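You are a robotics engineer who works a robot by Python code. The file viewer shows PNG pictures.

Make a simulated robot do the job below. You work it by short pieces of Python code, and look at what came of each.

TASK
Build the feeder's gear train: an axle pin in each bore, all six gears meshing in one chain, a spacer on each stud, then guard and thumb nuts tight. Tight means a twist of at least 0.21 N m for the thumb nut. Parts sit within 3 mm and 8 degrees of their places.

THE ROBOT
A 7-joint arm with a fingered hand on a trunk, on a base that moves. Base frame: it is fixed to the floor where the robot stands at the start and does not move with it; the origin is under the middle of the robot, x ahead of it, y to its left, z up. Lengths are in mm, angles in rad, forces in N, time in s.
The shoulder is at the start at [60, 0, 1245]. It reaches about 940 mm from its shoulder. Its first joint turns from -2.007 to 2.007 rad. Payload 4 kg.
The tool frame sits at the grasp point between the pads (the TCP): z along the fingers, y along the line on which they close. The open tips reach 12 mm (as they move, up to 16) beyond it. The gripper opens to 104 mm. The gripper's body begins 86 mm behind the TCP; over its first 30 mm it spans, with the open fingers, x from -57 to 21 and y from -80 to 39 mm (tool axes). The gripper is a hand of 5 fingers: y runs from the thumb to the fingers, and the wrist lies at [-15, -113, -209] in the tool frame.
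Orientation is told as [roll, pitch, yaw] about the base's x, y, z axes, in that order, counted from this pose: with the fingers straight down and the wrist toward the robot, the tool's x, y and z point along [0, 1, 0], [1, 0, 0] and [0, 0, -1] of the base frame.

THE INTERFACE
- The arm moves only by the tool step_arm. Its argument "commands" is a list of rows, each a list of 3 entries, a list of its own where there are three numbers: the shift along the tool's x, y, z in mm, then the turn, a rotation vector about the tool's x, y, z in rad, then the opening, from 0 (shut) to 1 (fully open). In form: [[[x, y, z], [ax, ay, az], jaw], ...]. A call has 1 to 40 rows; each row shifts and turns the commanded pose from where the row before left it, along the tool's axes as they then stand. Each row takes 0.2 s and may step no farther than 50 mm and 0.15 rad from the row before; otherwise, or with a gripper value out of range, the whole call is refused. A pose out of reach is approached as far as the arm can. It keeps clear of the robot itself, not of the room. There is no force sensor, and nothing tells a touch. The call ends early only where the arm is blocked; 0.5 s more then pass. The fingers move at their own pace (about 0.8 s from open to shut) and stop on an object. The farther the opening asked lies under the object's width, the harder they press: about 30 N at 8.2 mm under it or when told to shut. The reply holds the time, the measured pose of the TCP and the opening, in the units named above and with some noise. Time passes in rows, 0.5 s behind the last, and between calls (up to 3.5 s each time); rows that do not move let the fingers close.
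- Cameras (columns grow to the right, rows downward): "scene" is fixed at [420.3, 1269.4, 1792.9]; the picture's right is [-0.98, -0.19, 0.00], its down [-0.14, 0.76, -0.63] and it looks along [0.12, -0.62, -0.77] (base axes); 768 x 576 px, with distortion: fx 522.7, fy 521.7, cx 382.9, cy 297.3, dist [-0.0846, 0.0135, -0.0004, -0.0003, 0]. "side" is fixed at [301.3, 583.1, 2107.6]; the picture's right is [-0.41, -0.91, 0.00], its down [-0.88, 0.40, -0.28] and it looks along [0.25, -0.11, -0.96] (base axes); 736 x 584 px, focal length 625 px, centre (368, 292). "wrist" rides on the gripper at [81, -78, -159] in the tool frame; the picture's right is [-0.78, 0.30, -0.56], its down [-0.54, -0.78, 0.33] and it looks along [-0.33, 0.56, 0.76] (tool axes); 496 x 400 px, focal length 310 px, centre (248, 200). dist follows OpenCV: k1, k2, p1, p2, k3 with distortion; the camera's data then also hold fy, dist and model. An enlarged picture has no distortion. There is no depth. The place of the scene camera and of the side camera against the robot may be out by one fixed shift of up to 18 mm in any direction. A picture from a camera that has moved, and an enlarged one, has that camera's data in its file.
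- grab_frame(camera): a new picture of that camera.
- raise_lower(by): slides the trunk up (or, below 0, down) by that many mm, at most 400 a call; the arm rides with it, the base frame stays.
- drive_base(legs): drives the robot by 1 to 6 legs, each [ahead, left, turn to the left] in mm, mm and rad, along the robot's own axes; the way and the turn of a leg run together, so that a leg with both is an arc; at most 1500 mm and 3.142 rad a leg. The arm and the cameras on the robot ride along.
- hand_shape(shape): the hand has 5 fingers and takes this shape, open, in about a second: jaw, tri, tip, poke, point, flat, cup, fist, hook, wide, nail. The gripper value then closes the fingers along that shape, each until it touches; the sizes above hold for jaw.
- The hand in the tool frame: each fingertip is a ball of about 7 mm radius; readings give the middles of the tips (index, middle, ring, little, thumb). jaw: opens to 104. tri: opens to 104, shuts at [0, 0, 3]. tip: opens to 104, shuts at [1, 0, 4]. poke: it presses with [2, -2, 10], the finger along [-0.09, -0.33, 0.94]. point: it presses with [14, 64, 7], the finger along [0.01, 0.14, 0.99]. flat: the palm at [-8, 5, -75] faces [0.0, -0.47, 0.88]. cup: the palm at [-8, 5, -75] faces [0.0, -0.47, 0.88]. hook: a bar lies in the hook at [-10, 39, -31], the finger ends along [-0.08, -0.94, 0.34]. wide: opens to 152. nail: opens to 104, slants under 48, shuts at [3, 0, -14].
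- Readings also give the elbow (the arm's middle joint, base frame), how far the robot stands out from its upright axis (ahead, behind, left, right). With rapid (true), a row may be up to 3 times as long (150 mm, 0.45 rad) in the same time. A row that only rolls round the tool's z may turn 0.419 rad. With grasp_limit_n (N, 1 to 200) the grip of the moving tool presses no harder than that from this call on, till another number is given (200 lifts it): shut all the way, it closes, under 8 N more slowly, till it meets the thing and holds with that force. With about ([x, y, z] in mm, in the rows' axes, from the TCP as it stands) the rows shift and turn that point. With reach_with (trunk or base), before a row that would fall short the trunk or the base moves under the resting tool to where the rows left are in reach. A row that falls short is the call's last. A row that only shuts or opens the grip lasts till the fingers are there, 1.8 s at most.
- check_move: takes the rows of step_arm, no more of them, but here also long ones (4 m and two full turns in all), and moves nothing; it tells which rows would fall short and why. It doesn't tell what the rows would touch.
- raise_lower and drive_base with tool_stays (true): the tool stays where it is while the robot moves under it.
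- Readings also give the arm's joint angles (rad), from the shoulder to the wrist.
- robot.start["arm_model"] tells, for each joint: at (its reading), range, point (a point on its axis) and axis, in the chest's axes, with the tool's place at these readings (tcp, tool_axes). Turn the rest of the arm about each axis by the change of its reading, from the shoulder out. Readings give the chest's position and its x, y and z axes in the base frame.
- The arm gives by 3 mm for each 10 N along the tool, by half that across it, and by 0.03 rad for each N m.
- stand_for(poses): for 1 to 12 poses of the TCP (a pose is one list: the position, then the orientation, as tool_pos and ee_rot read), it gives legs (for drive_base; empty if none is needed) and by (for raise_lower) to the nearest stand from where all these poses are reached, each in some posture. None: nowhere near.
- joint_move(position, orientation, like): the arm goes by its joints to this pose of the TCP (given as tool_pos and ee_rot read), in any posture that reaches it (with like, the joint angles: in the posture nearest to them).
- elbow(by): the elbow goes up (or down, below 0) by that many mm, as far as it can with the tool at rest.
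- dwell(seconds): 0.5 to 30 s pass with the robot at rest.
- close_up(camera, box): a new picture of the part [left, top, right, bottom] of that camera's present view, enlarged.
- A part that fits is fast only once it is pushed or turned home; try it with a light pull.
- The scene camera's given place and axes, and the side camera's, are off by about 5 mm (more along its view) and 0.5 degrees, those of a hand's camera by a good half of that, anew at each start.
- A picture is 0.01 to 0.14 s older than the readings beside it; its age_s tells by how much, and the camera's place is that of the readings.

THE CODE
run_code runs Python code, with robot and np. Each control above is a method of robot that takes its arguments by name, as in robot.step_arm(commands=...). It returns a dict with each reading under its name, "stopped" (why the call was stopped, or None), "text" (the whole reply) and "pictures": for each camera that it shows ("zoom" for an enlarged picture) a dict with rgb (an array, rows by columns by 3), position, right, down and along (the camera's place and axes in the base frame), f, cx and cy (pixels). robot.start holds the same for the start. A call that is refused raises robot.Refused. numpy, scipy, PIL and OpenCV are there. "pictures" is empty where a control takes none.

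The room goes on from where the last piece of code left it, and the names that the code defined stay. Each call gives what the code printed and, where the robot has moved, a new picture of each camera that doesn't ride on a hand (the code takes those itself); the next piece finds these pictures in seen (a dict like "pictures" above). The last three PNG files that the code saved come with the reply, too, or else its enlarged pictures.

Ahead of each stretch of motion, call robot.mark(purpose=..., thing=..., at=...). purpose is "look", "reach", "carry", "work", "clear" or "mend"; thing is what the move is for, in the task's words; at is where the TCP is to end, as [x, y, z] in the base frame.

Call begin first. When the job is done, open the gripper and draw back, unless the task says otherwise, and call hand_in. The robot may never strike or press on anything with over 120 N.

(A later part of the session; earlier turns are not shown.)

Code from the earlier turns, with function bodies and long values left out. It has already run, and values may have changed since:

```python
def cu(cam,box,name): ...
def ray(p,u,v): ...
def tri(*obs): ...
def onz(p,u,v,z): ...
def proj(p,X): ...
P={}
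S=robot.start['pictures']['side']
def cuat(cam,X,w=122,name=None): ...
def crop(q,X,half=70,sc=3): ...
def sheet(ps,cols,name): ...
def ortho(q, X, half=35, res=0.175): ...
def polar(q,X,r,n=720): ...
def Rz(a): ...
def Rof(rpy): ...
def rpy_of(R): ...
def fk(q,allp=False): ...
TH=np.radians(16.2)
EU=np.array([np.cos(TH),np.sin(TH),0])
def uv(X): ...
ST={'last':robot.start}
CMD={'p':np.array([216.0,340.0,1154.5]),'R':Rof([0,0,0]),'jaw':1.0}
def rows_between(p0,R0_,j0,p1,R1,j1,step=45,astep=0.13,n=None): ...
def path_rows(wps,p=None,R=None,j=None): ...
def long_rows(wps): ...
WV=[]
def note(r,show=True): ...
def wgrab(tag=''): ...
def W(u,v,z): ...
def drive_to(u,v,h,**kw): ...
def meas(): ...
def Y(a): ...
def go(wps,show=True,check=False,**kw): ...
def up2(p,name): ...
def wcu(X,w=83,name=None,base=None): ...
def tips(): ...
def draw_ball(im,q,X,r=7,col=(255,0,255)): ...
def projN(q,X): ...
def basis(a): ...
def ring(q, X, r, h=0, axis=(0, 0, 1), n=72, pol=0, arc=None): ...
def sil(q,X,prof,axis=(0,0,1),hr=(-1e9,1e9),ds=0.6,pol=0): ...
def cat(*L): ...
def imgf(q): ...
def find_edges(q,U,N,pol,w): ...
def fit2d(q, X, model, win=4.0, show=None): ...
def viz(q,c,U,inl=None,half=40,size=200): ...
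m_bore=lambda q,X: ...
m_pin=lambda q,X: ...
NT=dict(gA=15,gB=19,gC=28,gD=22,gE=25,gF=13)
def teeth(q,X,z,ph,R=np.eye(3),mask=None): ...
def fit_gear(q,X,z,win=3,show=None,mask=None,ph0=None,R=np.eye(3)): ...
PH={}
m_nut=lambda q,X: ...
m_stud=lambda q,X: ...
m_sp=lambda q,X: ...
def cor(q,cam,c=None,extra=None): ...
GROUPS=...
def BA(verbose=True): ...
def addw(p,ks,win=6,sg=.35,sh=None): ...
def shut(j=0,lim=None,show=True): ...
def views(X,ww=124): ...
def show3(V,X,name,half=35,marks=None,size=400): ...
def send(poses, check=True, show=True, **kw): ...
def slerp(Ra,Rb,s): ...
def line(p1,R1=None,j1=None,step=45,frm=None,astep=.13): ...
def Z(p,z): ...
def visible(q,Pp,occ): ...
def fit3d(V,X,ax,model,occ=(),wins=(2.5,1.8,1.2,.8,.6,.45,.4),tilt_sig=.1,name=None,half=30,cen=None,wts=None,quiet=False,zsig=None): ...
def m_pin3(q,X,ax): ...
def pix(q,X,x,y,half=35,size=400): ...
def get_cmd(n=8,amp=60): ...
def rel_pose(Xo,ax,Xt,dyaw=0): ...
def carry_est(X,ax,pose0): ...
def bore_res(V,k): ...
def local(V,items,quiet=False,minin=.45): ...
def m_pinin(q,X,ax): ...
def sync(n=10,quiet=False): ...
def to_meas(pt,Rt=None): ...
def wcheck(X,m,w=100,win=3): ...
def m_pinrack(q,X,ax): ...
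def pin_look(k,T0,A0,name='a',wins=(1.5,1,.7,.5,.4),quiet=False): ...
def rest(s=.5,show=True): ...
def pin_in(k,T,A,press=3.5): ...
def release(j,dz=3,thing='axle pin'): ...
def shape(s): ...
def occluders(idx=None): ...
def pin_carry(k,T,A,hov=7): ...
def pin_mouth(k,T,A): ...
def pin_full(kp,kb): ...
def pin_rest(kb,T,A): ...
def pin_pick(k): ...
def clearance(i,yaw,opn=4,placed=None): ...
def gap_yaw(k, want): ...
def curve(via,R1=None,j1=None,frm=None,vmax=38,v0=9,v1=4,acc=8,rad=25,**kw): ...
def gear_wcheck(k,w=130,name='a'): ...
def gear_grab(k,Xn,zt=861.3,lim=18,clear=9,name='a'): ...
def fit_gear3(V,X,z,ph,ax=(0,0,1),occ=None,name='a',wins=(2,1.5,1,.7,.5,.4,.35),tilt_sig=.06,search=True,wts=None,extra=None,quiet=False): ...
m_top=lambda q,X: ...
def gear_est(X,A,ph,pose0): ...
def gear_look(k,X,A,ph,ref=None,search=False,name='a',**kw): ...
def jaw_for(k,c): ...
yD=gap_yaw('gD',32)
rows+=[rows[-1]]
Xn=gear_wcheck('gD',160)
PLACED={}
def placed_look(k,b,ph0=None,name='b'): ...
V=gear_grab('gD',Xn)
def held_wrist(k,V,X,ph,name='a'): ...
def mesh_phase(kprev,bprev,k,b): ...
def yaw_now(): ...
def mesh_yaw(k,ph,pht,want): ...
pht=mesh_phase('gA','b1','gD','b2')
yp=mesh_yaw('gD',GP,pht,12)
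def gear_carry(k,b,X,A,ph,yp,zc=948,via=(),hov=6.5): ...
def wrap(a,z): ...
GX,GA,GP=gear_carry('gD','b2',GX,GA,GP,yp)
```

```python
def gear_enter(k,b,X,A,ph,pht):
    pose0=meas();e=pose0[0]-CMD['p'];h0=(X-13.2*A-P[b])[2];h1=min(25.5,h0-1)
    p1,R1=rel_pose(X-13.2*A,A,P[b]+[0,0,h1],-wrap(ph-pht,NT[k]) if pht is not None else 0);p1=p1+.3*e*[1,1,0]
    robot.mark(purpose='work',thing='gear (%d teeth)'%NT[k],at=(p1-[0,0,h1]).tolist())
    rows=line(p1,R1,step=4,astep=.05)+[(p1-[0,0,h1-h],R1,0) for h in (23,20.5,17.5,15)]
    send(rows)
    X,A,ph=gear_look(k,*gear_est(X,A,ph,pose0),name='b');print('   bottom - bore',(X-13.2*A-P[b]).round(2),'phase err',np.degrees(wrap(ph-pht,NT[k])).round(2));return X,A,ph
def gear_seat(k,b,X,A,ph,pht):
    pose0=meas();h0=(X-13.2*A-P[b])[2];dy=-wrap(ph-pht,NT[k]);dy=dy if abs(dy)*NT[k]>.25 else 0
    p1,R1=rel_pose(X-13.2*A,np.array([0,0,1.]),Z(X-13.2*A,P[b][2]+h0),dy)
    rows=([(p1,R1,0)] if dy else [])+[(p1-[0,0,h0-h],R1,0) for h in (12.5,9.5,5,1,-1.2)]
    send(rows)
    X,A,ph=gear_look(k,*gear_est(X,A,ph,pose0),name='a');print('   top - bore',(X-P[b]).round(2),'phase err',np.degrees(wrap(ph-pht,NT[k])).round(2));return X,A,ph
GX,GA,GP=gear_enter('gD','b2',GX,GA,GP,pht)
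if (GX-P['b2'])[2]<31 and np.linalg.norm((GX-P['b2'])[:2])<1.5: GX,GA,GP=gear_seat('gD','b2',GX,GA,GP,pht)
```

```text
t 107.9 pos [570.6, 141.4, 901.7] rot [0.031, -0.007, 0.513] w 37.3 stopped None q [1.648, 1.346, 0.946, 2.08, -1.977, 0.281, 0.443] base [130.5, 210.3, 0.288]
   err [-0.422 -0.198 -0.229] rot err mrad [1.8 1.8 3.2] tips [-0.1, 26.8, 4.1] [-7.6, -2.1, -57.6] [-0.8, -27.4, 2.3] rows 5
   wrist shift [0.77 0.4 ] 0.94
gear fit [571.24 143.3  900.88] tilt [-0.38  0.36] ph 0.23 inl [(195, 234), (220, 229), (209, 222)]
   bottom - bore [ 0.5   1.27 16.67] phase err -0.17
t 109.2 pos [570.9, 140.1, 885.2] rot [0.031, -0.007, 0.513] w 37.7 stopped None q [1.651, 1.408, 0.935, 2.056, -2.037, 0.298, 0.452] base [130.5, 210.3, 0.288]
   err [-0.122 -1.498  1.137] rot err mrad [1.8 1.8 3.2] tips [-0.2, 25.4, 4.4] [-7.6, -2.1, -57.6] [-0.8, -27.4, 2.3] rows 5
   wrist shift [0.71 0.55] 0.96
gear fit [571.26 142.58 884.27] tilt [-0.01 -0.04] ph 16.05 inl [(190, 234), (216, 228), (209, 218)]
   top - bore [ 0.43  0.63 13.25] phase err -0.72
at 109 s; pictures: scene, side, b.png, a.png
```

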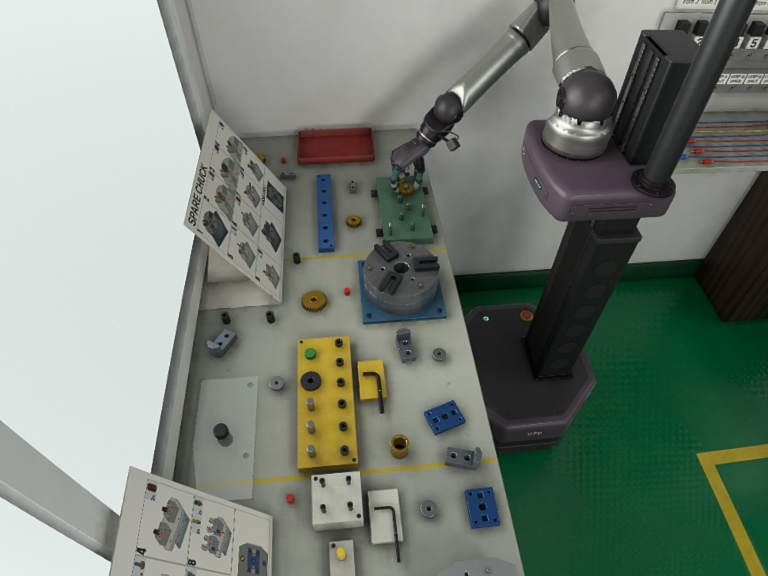

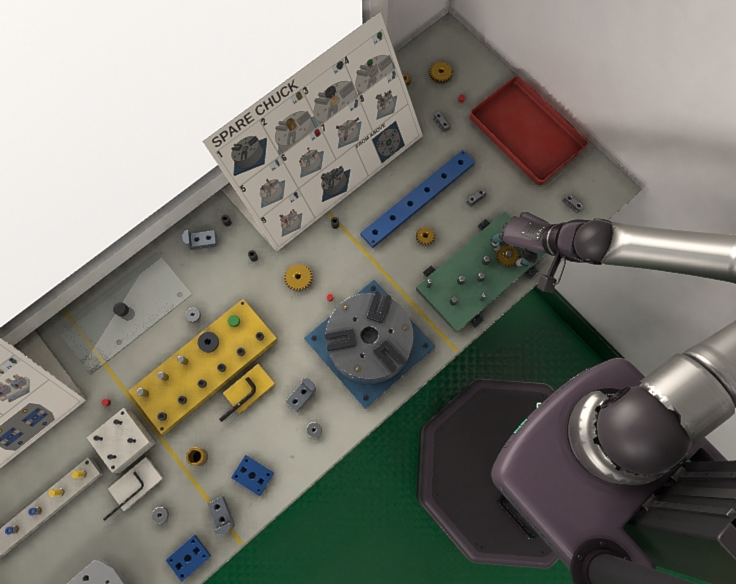

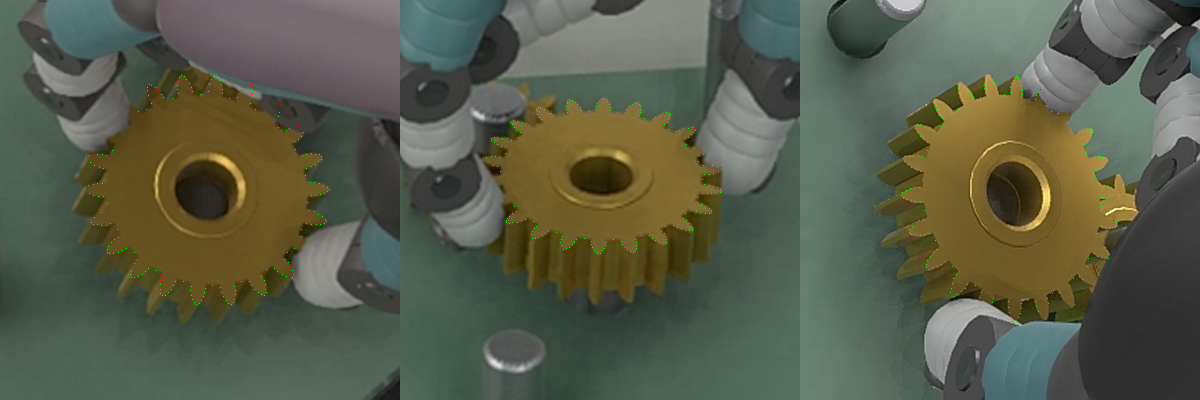

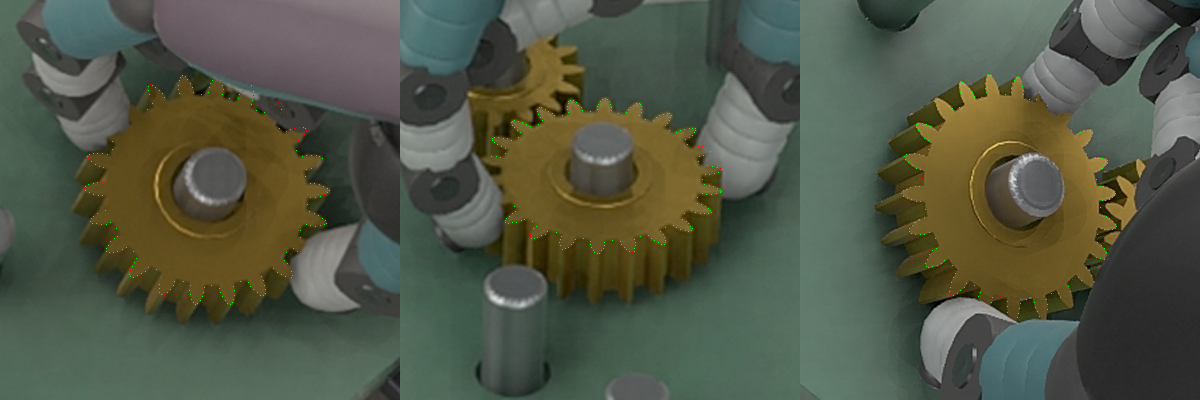

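```python
q=cor(WV[3],'wrist')
for u_,v_ in [(590,175),(700,275),(775,345),(607,178),(797,347)]: print('back edge',uv(onz(q,u_/2,v_/2,849)).round(0))
for u_,v_ in [(427,349),(0,68)]: print('sign foot',uv(onz(q,u_/2,v_/2,851)).round(0))
q=cor(WV[1],'wrist')
print('leg foot',uv(onz(q,42/2,480/2,0)).round(0),uv(onz(q,65/2,490/2,0)).round(0))
for z in (0,100,150,200,250): print(z,'shelf',uv(onz(q,75/2,447/2,z)).round(0),uv(onz(q,460/2,640/2,z)).round(0),uv(onz(cor(WV[0],'wrist'),0,200,z)).round(0))
print('leg0',uv(onz(cor(WV[0],'wrist'),216,268,0)).round(0))
X,e=tri((cor(WV[1],'wrist'),779/2,48/2),(cor(S,'side'),203,140));print('sign topL',uv(X).round(0),e)
X,e=tri((cor(WV[2],'wrist'),975/2,107/2),(cor(S,'side'),382,13));print('sign topR',uv(X).round(0),e)
a=cuat('side',W(1080,-170,850),160,'a');b=cuat('scene',W(1060,380,860),160,'b');c=cuat('side',W(1060,400,860),140,'c')
```

```text
back edge [1141. -142.  849.]
back edge [1139. -263.  849.]
back edge [1136. -359.  849.]
back edge [1153. -156.  849.]
back edge [1157. -388.  849.]
sign foot [924. -87. 851.]
sign foot [920. 116. 851.]
leg foot [588. 765.   0.] [589. 726.   0.]
0 shelf [663. 758.   0.] [ 667. -127.   -0.] [674. 565.   0.]
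100 shelf [638. 745. 100.] [641. -73. 100.] [642. 550. 100.]
150 shelf [625. 738. 150.] [628. -46. 150.] [626. 543. 150.]
200 shelf [612. 732. 200.] [615. -19. 200.] [610. 535. 200.]
250 shelf [599. 725. 250.] [602.   8. 250.] [594. 528. 250.]
leg0 [ 599. -313.    0.]
sign topL [1069.  332. 1114.] [np.float64(0.013707447690314923), np.float64(0.0137074476901998)]
sign topR [1066.  -84. 1115.] [np.float64(1.1301193635741644), np.float64(1.1301193635740254)]
at 109 s; pictures: a.png, b.png, c.png
```

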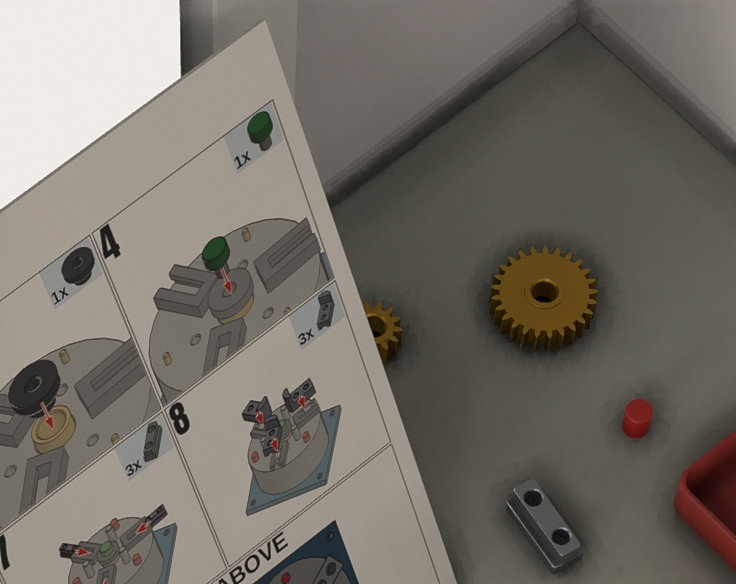

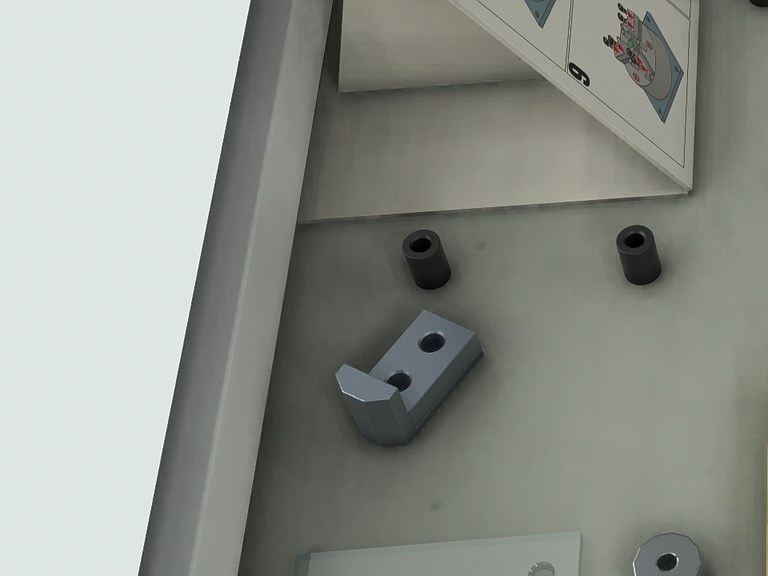

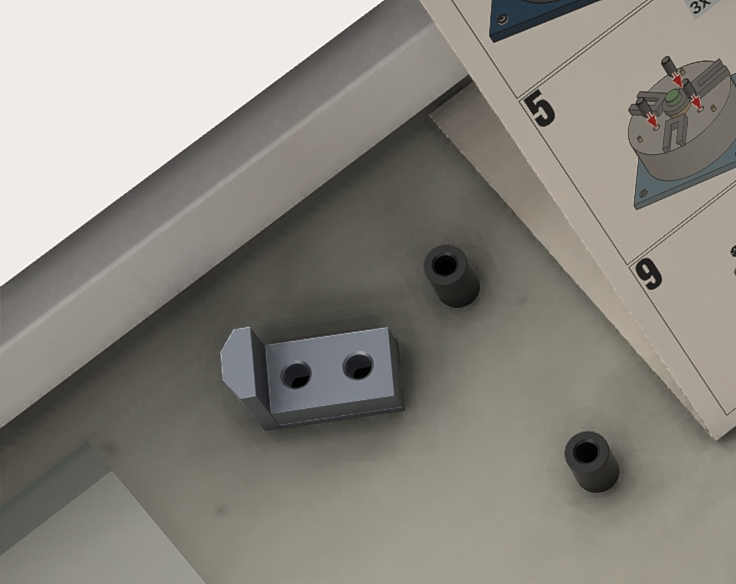

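```python
def odd_grip(k,want):
    z=NT[k];pt=360/z;best=None
    for s in (1,-1):
        g=np.degrees(PH[k])+pt/2-np.degrees(TH)+s*pt/4;y=g+pt*np.round((want-g)/pt)
        if best is None or abs(y-want)<abs(best[0]-want):best=(y,-s*(z+5.5)*np.sin(np.radians(pt/4)))
    return best
def base_uv(): x,y,h=ST['last']['robot x, y, heading'];return uv(np.array([x,y,0]))
yE,oE=odd_grip('gE',-14);print(yE,oE,base_uv())
send(release(jaw_for('gD',10),1,'gear (22 teeth)'),check=False,show=False)
robot.mark(purpose='reach',thing='gear (25 teeth)',at=Z(P['gE'],861.5).tolist())
d=W(295,70,0)-W(*base_uv());pre=Z(P['gE']-d,925)
send(curve([Z(CMD['p'],940),pre],Y(yE),jaw_for('gE',14),v0=7,vmax=44,v1=10,rad=28,rs=(.15,.9)))
r=drive_to(295,70,ST['last']['robot x, y, heading'][2]);sync();print(base_uv(),uv(meas()[0]))
placed_look('gD','b2',GP,'b');placed_look('gA','b1',PLACED['gA'][1],None)
```

```text
-11.152924186723203 1.915110845644058 [183.99  165.541   0.   ]
t 114.1 pos [906.1, 126.4, 924.9] rot [0.001, 0.0, 0.091] w 70.6 stopped None q [0.916, 1.525, 1.086, 0.951, -1.41, 0.574, 0.274] base [130.5, 210.3, 0.288]
   err [ 1.557  1.893 -0.1  ] rot err mrad [1.  0.1 2.9] tips [0.0, 40.6, 4.0] [-8.2, -4.1, -48.2] [-0.4, -41.2, 2.7] rows 13
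t 116.0 pos [1039.7, 57.5, 924.1] rot [0.001, -0.002, 0.083] w 70.6 stopped None q [0.916, 1.525, 1.086, 0.951, -1.412, 0.574, 0.276] base [266.8, 148.5, 0.28]
   sync drift [135.32 -66.63  -0.21] [ 0.5 -1.1 -5.1] meas-cmd [-0.16 -0.37 -0.69]
[297.637  68.169   0.   ] [1014.459 -234.85   924.1  ]
gear fit [571.12 142.6  884.48] tilt [-0.02  0.05] ph 16.16 inl [(255, 264), (259, 264)]
   on b2 [ 0.29  0.64 13.47]
gear fit [597.25 114.38 884.43] tilt [0.05 0.13] ph 11.13 inl [(185, 192), (177, 192)]
   on b1 [ 0.46  0.45 13.45]
at 116 s; pictures: scene, side, b.png
```

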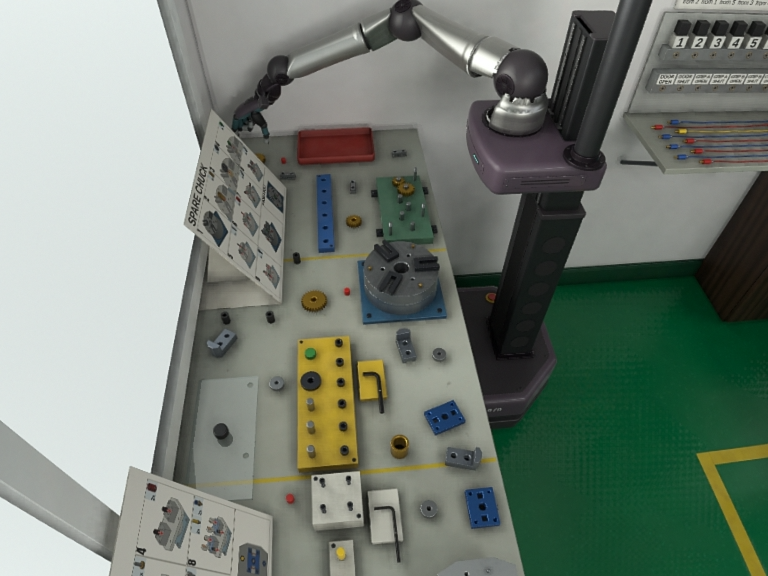

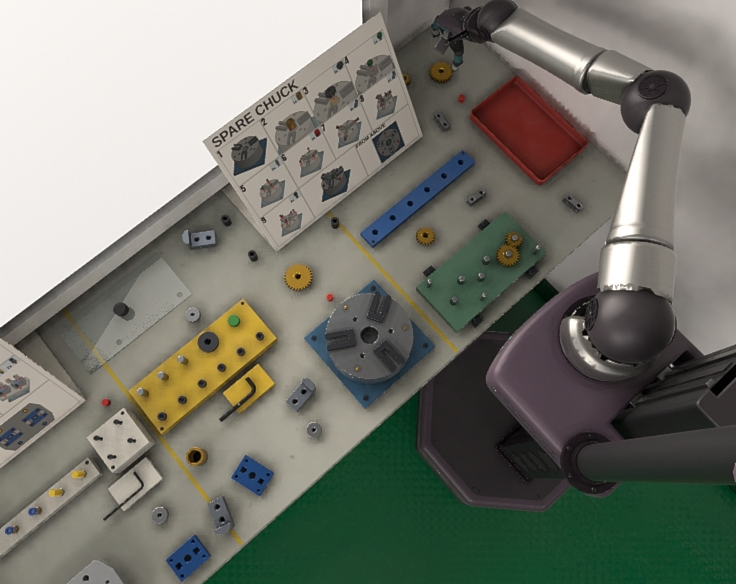

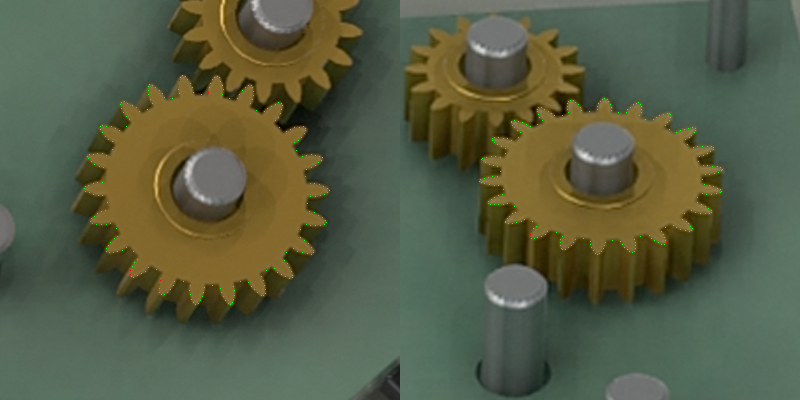

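```python
Xn=gear_wcheck('gE',130,'b')
def gear_grab(k,Xn,yaw,off=0,zt=861.0,lim=18,clear=9):
    p,R=meas();e=p-CMD['p'];R1=Y(yaw);aim=Xn+R1@[off,0,0];g=Z(aim,zt)-.4*e;j=jaw_for(k,clear);j0=CMD['jaw']
    rows=curve([Z(g,CMD['p'][2]-.3*(CMD['p'][2]-zt)),g],R1,j0,v0=6,v1=4,acc=5,vmax=16,rad=6,rs=(0,.5))
    rows[-1]=(g,R1,j);rows+=[rows[-1]]
    send(rows);p,R=meas();e=R.T@(aim-p);print('   aim in tool',e.round(2))
    if abs(e[0])>2.2 or abs(e[1])>3 or p[2]>zt+1.9:
        send([(CMD['p']+.65*(Z(aim,min(zt,p[2]))-p),R1,j-.035)],check=False);p,R=meas();print('   aim in tool',(R.T@(aim-p)).round(2))
    shut(0,lim)
    return views(Xn,180)
V=gear_grab('gE',Xn,yE,oE)
GX,GA,GP=held_wrist('gE',V,Xn,PH['gE'])
pht=mesh_phase('gD','b2','gE','b3');yp=mesh_yaw('gE',GP,pht,-10);print(np.degrees(pht),yp,clearance(2,yp))
```

```text
wrist says [-0.11 -0.32  0.  ] ph 1.5 inl 0.97 in tool [ 6.   -1.64 61.89]
t 118.1 pos [1038.0, 65.2, 861.3] rot [-0.001, -0.004, 0.083] w 63.8 stopped None q [0.867, 1.623, 1.019, 0.876, -1.424, 0.482, 0.279] base [266.9, 148.4, 0.28]
   err [ 0.412 -0.27   0.023] rot err mrad [-0.7 -4.1 -5.1] tips [0.1, 38.3, 3.9] [-8.5, -3.6, -47.5] [0.4, -40.2, 3.3] rows 8
   aim in tool [ 0.16 -0.46 -0.91]
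t 118.9 pos [1038.1, 65.4, 861.5] rot [0.001, -0.004, 0.083] w 55.9 stopped None q [0.867, 1.623, 1.021, 0.874, -1.422, 0.483, 0.278] base [266.9, 148.4, 0.28]
   tips [0.3, 34.2, 3.9] [-8.5, -3.6, -47.5] [-0.7, -35.7, 3.0]
   held: in tool [-2.41 -1.5  -0.72] ph 1.7 0.82
4.4098978389228405 -8.71013253157413 (np.float64(17.89097785458571), 'g2')
at 119 s; pictures: scene, side, b.png, a.png
```

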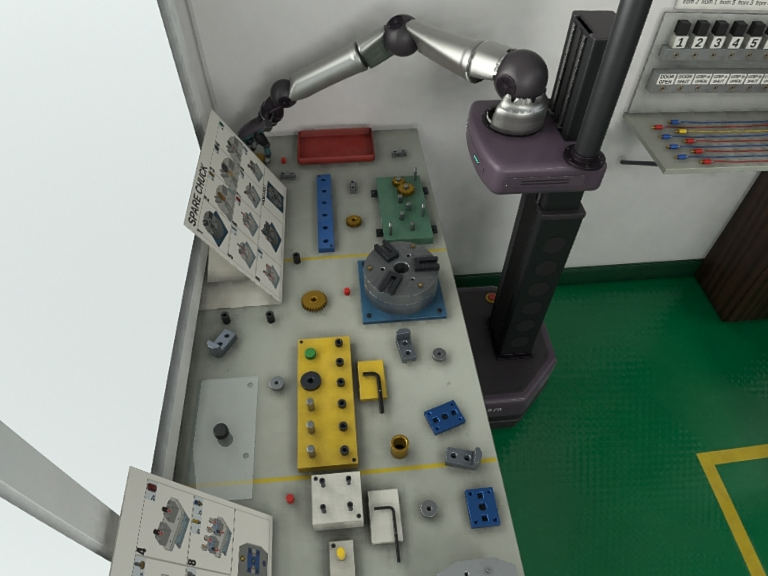

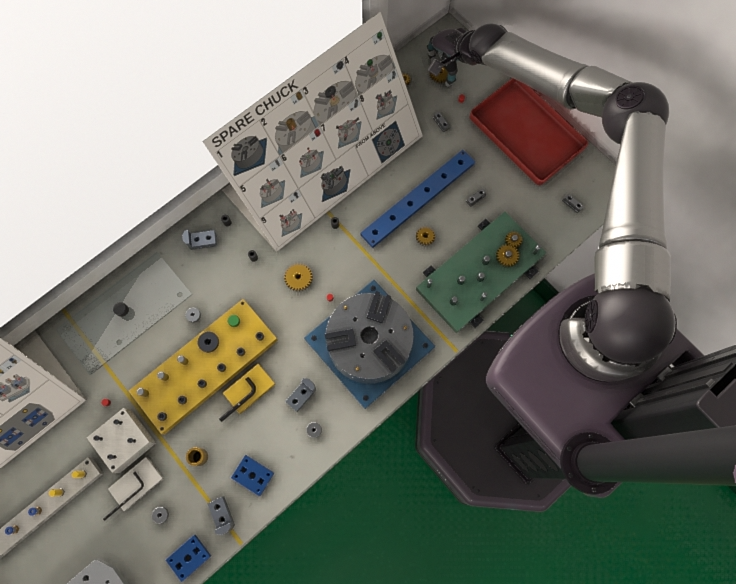

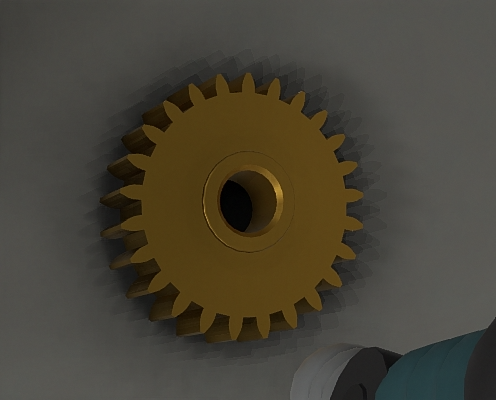

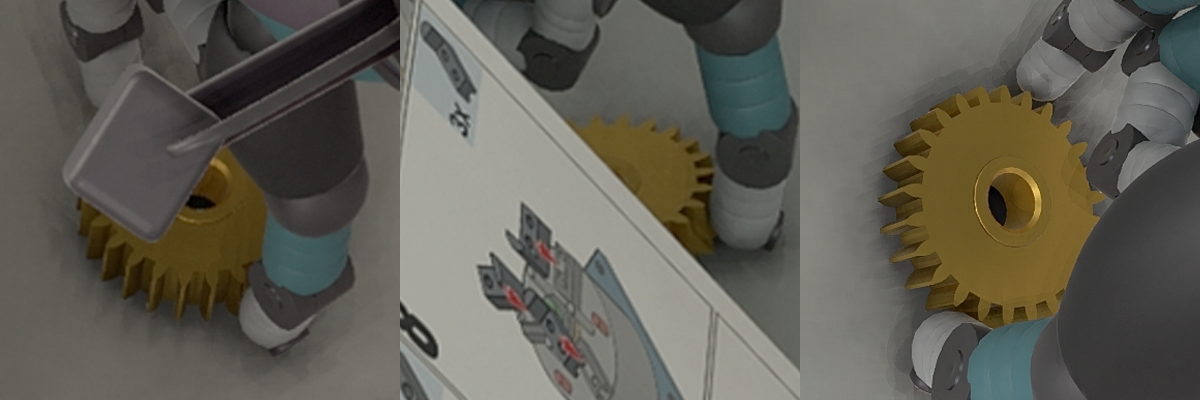

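```python
r=shut(0,18);print(r['text'][:400])
V=views(Xn,180);GX,GA,GP=held_wrist('gE',V,Xn,PH['gE'])
```

```text
t 119.7 pos [1037.9, 65.3, 861.4] rot [-0.001, -0.002, 0.083] w 48.0 stopped None q [0.867, 1.623, 1.021, 0.876, -1.424, 0.483, 0.279] base [267.0, 148.4, 0.28]
   tips [-0.3, 25.9, 4.4] [-7.3, -5.0, -49.4] [-0.7, -35.7, 3.0]
clock: 119.7
tool_pos: [1037.9, 65.3, 861.4]
ee_rot: [-0.001, -0.002, 0.083]
gripper_width: 48.0
shape: tip
fingertips: [[-0.3, 25.9, 4.4], [-7.3, -5.0, -49.4], [-25.8, -6.6, -56.7], [-36.2, -8.3, -62.9], [-0.7, -35.7, 3.0]]
joint angles: [0.867, 1.623, 1.021, 0.876, -1.424, 0.483, 0.279]
elbow: [619.6, -29.8, 1220.9]
joints allow a turn about the tool's z of: [0.0, 0.0]
trunk travel left (down, u
   held: in tool [-3.5  -3.52 -0.82] ph 1.0 0.76
at 120 s; pictures: scene, side, a.png
```

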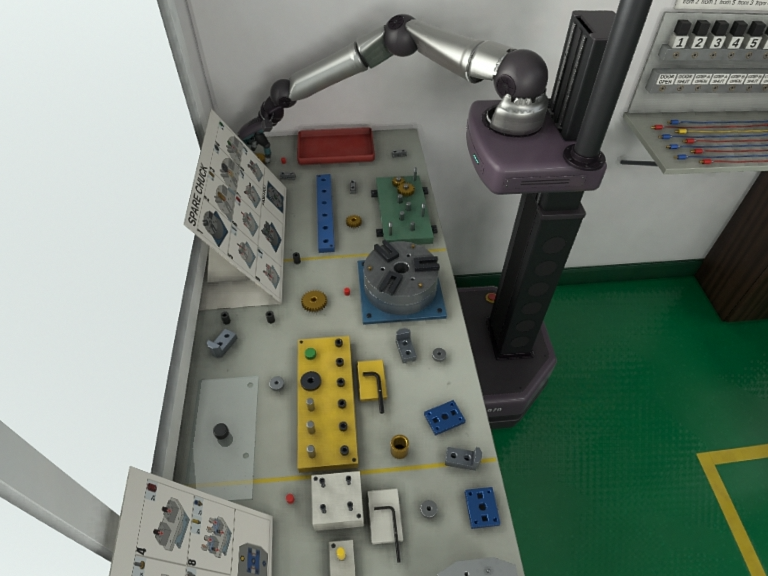

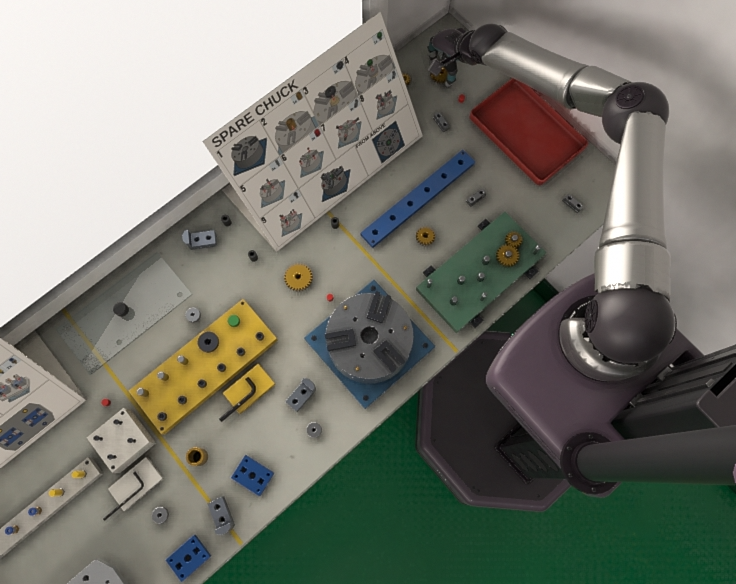

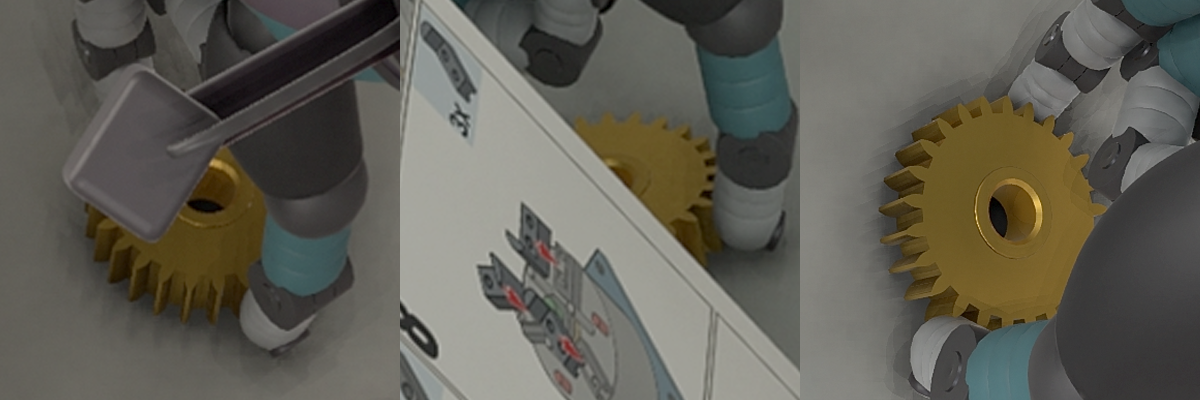

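```python
robot.mark(purpose='carry',thing='gear (25 teeth)',at=Z(P['b3'],884).tolist())
pose0=meas()
send(curve([Z(CMD['p'],935)],v0=4,acc=6,v1=8))
GX,GA,GP=gear_est(GX,GA,GP,pose0)
V=views(GX,200);GX,GA,GP=fit_gear3([V[1],V[2]],GX,25,GP,GA,name='a');p,R=meas();print(R.T@(GX-p))
```

```text
t 121.8 pos [1037.3, 65.8, 934.4] rot [0.001, -0.002, 0.092] w 44.2 stopped None q [0.92, 1.492, 1.075, 0.99, -1.407, 0.576, 0.3] base [266.9, 148.4, 0.28]
   err [-0.288  0.33  -0.6  ] rot err mrad [ 1.2 -1.9  3.9] tips [-0.5, 25.3, 4.1] [-8.2, -2.8, -58.9] [0.3, -35.3, 2.8] rows 7
gear fit [1034.6    61.85  932.9 ] tilt [-0.21 -0.67] ph 2.05 inl [(178, 261), (161, 206)]
[-3.683 -3.057  1.495]
at 122 s; pictures: scene, side, a.png
```

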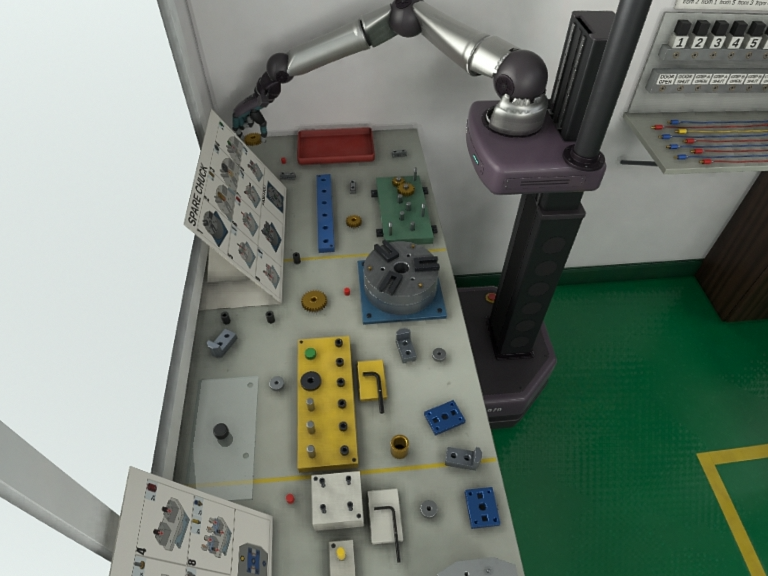

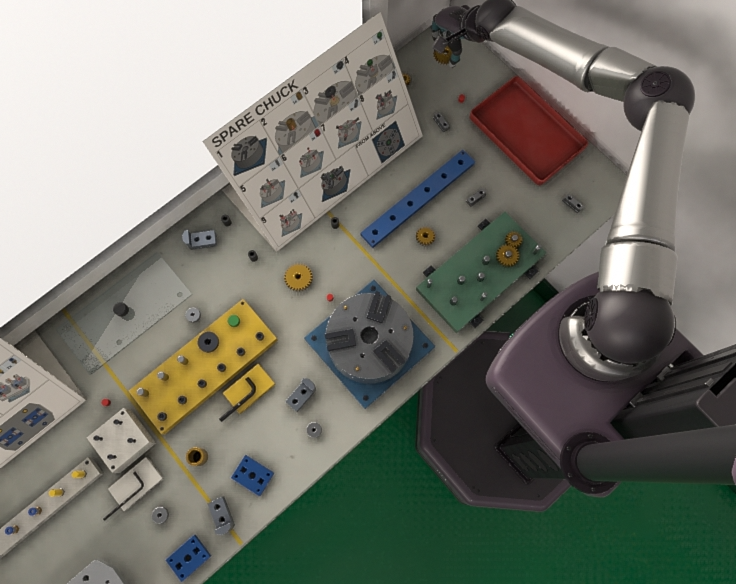

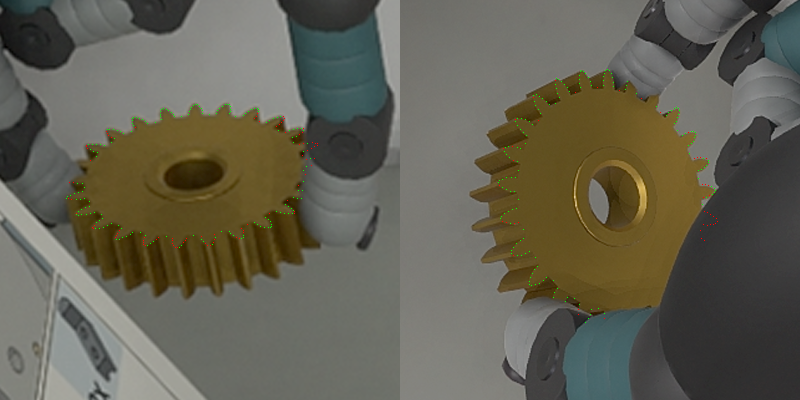

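```python
pose0=meas()
r=drive_to(195,135,ST['last']['robot x, y, heading'][2]);sync();print(base_uv())
GX,GA,GP=gear_est(GX,GA,GP,pose0)
yp=mesh_yaw('gE',GP,pht,-10);print(yp)
def gear_carry(k,b,X,A,ph,yp,via,hov=6.5,zend=935):
    pose0=meas();tt=pose0[1].T@(X-pose0[0]);tgt=P[b]+[0,0,22.6+hov+13.2]-Y(yp)@tt
    rows=curve(list(via)+[Z(tgt,zend),tgt],Y(yp),v0=7,vmax=44,rad=28,rs=(.1,.85));rows+=[rows[-1]]
    send(rows);sync()
    X,A,ph=gear_look(k,*gear_est(X,A,ph,pose0),search=True);print('   bottom - pin top',(X-13.2*A-P[b]-[0,0,22.6]).round(2));return X,A,ph
GX,GA,GP=gear_carry('gE','b3',GX,GA,GP,yp,[]);print('phase error deg',np.degrees(wrap(GP-pht,25)))
```

```text
t 122.9 pos [915.8, 109.3, 935.9] rot [0.001, -0.007, 0.096] w 44.1 stopped None q [0.916, 1.496, 1.075, 0.983, -1.405, 0.576, 0.298] base [146.8, 186.1, 0.285]
   sync drift [-118.95   41.77   -0.78] [ 1.  -3.4  7.9] meas-cmd [-2.84  2.06  1.68]
[192.891 137.755   0.   ]
-8.565510383730551
t 126.1 pos [582.6, 193.1, 914.7] rot [0.005, 0.005, 0.129] w 42.1 stopped None q [1.41, 1.368, 0.997, 2.283, -2.592, 0.815, 1.538] base [146.6, 186.4, 0.285]
   err [ 0.106  0.812 -0.148] rot err mrad [ 4.3  5.6 -4.3] tips [-0.5, 25.4, 4.2] [-8.2, -2.8, -58.9] [0.4, -34.5, 2.3] rows 15
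   sync drift [0.54 0.66 0.4 ] [ 3.6 -3.1 -1.3] meas-cmd [-0.43  0.15 -0.54]
   wrist shift [1.18 1.85] 0.68
gear fit [580.29 190.11 914.93] tilt [ 0.8  -0.74] ph 3.5 inl [(130, 199), (219, 272), (151, 208)]
   bottom - pin top [0.16 2.05 8.08]
phase error deg -0.9114556444659848
at 126 s; pictures: scene, side, a.png
```

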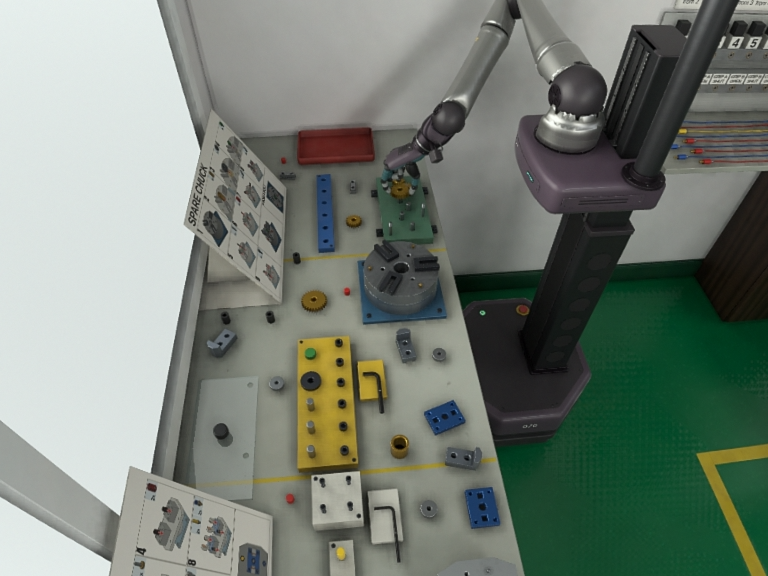

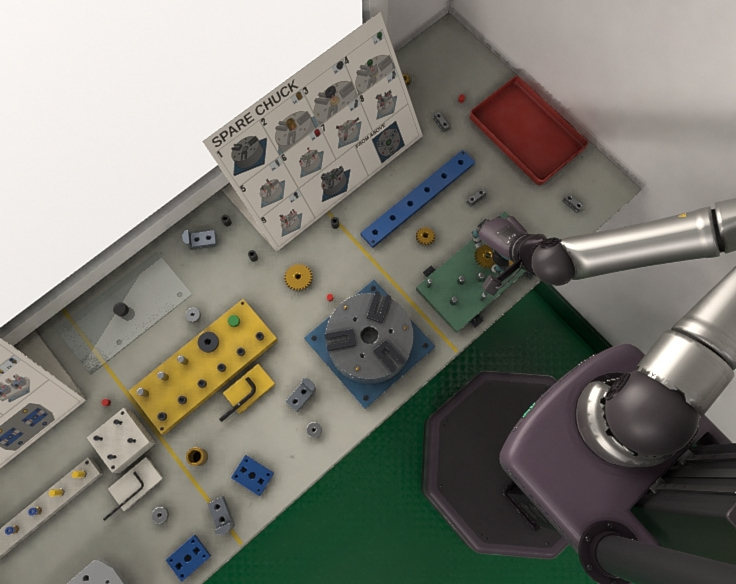

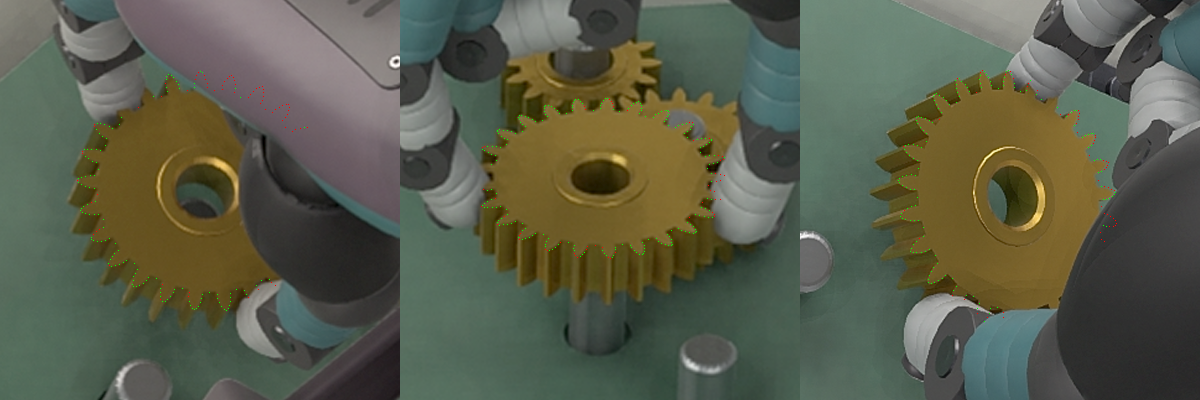

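```python
PB0={k:P[k].copy() for k in GROUPS[0]}
for k in GROUPS[0]: P[k]=PB0[k]+[.3,.5,.2]
def gear_down(k,b,X,A,ph,pht):
    X,A,ph=gear_enter(k,b,X,A,ph,pht)
    assert (X-P[b])[2]<31 and np.linalg.norm((X-P[b])[:2])<1.6
    return gear_seat(k,b,X,A,ph,pht)
GX,GA,GP=gear_down('gE','b3',GX,GA,GP,pht)
```

```text
t 127.6 pos [582.5, 191.4, 898.6] rot [-0.013, -0.011, 0.147] w 42.1 stopped None q [1.415, 1.422, 0.958, 2.269, -2.679, 0.826, 1.536] base [146.6, 186.4, 0.285]
   err [-0.318 -0.247 -1.156] rot err mrad [-2.2  4.3 -1. ] tips [-0.5, 25.4, 4.2] [-8.2, -2.8, -58.9] [0.4, -34.5, 2.3] rows 6
   wrist shift [1.18 0.59] 0.88
gear fit [579.98 188.01 899.36] tilt [ 0.09 -0.27] ph 4.27 inl [(124, 208), (247, 271), (185, 210)]
   bottom - bore [-0.29 -0.66 14.9 ] phase err -0.13
t 128.9 pos [582.9, 191.1, 884.2] rot [-0.013, -0.011, 0.147] w 42.1 stopped None q [1.412, 1.47, 0.93, 2.246, -2.726, 0.833, 1.538] base [146.6, 186.4, 0.285]
   err [ 0.082 -0.547  0.547] rot err mrad [-2.2  4.3 -1. ] tips [-0.5, 25.4, 4.2] [-8.2, -2.8, -58.9] [0.4, -34.5, 2.3] rows 5
   wrist shift [ 0.64 -0.73] 0.85
gear fit [580.25 188.5  884.27] tilt [0.19 0.01] ph 4.26 inl [(130, 204), (252, 268), (181, 213)]
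   top - bore [-0.   -0.23 13.01] phase err -0.15
at 129 s; pictures: scene, side, b.png, a.png
```

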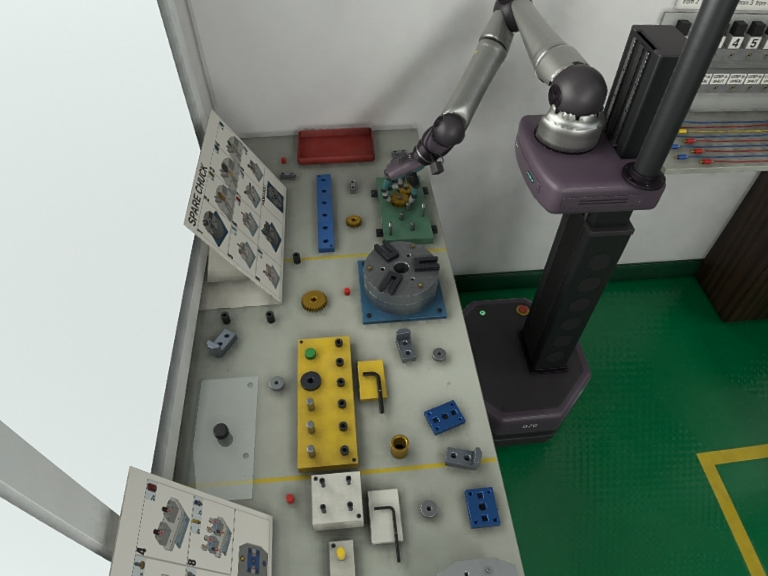

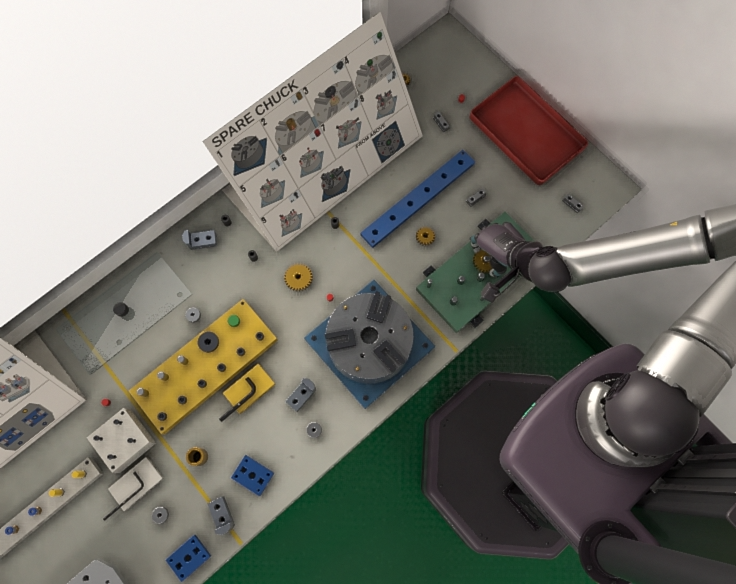

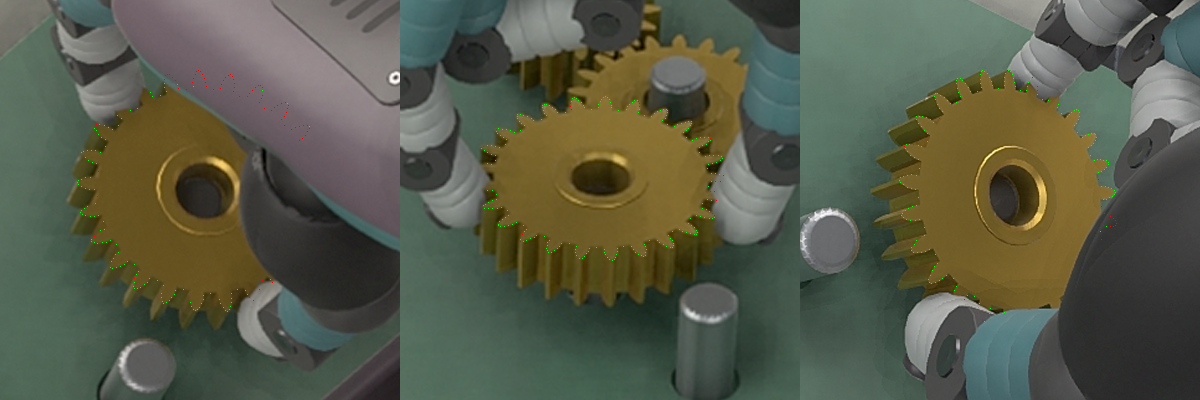

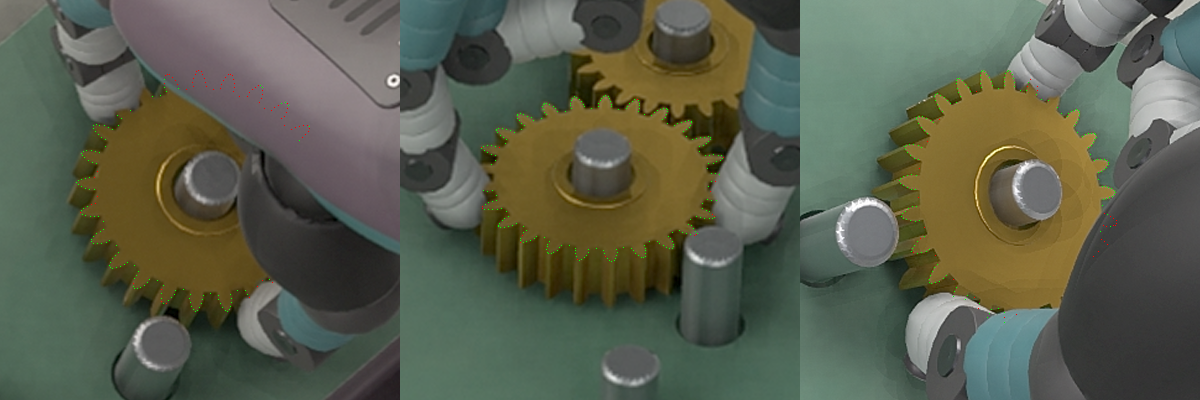

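```python
yF,oF=odd_grip('gF',20);print(yF,oF)
send(release(jaw_for('gE',14),1,'gear (25 teeth)'),check=False,show=False)
robot.mark(purpose='reach',thing='gear (13 teeth)',at=Z(P['gF'],861.5).tolist())
d=W(300,50,0)-W(*base_uv());pre=W(930,-168,938)-d
send(curve([Z(CMD['p'],938),pre],Y(yF),jaw_for('gF',16),v0=7,vmax=44,v1=10,rad=28,rs=(.15,.9),js=(.3,.9)))
r=drive_to(300,50,ST['last']['robot x, y, heading'][2]);sync();print(base_uv(),uv(meas()[0]))
placed_look('gE','b3',GP,'b')
rows=curve([Z(P['gF']-25*EU,925),Z(P['gF'],893)],Y(yF),vmax=30);rows+=[rows[-1]]
send(rows);sync()
Xn=gear_wcheck('gF',110)
```

```text
21.843827105259624 -2.2299285847234764
t 133.5 pos [810.7, 154.5, 938.2] rot [-0.003, 0.006, 0.666] w 45.2 stopped None q [0.606, 1.073, 0.122, 1.351, -2.21, -0.506, 1.405] base [146.6, 186.4, 0.285]
   err [-1.705  1.68   0.2  ] rot err mrad [-6.1  2.9  2. ] tips [0.0, 29.8, 4.7] [-8.5, -4.0, -46.5] [0.6, -31.1, 3.5] rows 11
t 135.2 pos [939.8, 96.9, 938.0] rot [-0.002, 0.003, 0.664] w 45.2 stopped None q [0.606, 1.073, 0.122, 1.351, -2.21, -0.506, 1.405] base [278.1, 129.7, 0.286]
   sync drift [127.11 -56.43  -0.6 ] [-5.5  0.9  1.1] meas-cmd [0.29 0.51 0.6 ]
[303.243  46.963   0.   ] [ 929.518 -169.143  938.   ]
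gear fit [579.9  188.24 884.28] tilt [0.03 0.12] ph 4.39 inl [(284, 300), (293, 300)]
   on b3 [-0.35 -0.49 13.02]
t 137.2 pos [1055.6, 152.5, 891.6] rot [-0.002, 0.003, 0.664] w 45.2 stopped None q [0.375, 1.431, -0.075, 0.707, -2.292, -0.681, 1.798] base [278.4, 129.6, 0.286]
   err [ 0.651  1.943 -1.4  ] rot err mrad [-3.4  1.1  0. ] tips [0.0, 29.8, 4.7] [-8.5, -4.0, -46.5] [0.6, -31.1, 3.5] rows 9
   sync drift [-0.12 -0.05 -0.08] [-0.  -0.5 -0.3] meas-cmd [ 0.77  2.   -1.32]
   wrist says [ 1.09 -0.74  0.  ] ph 16.8 inl 1.0 in tool [-2.33 -1.22 29.38]
at 137 s; pictures: scene, side, b.png, a.png
```

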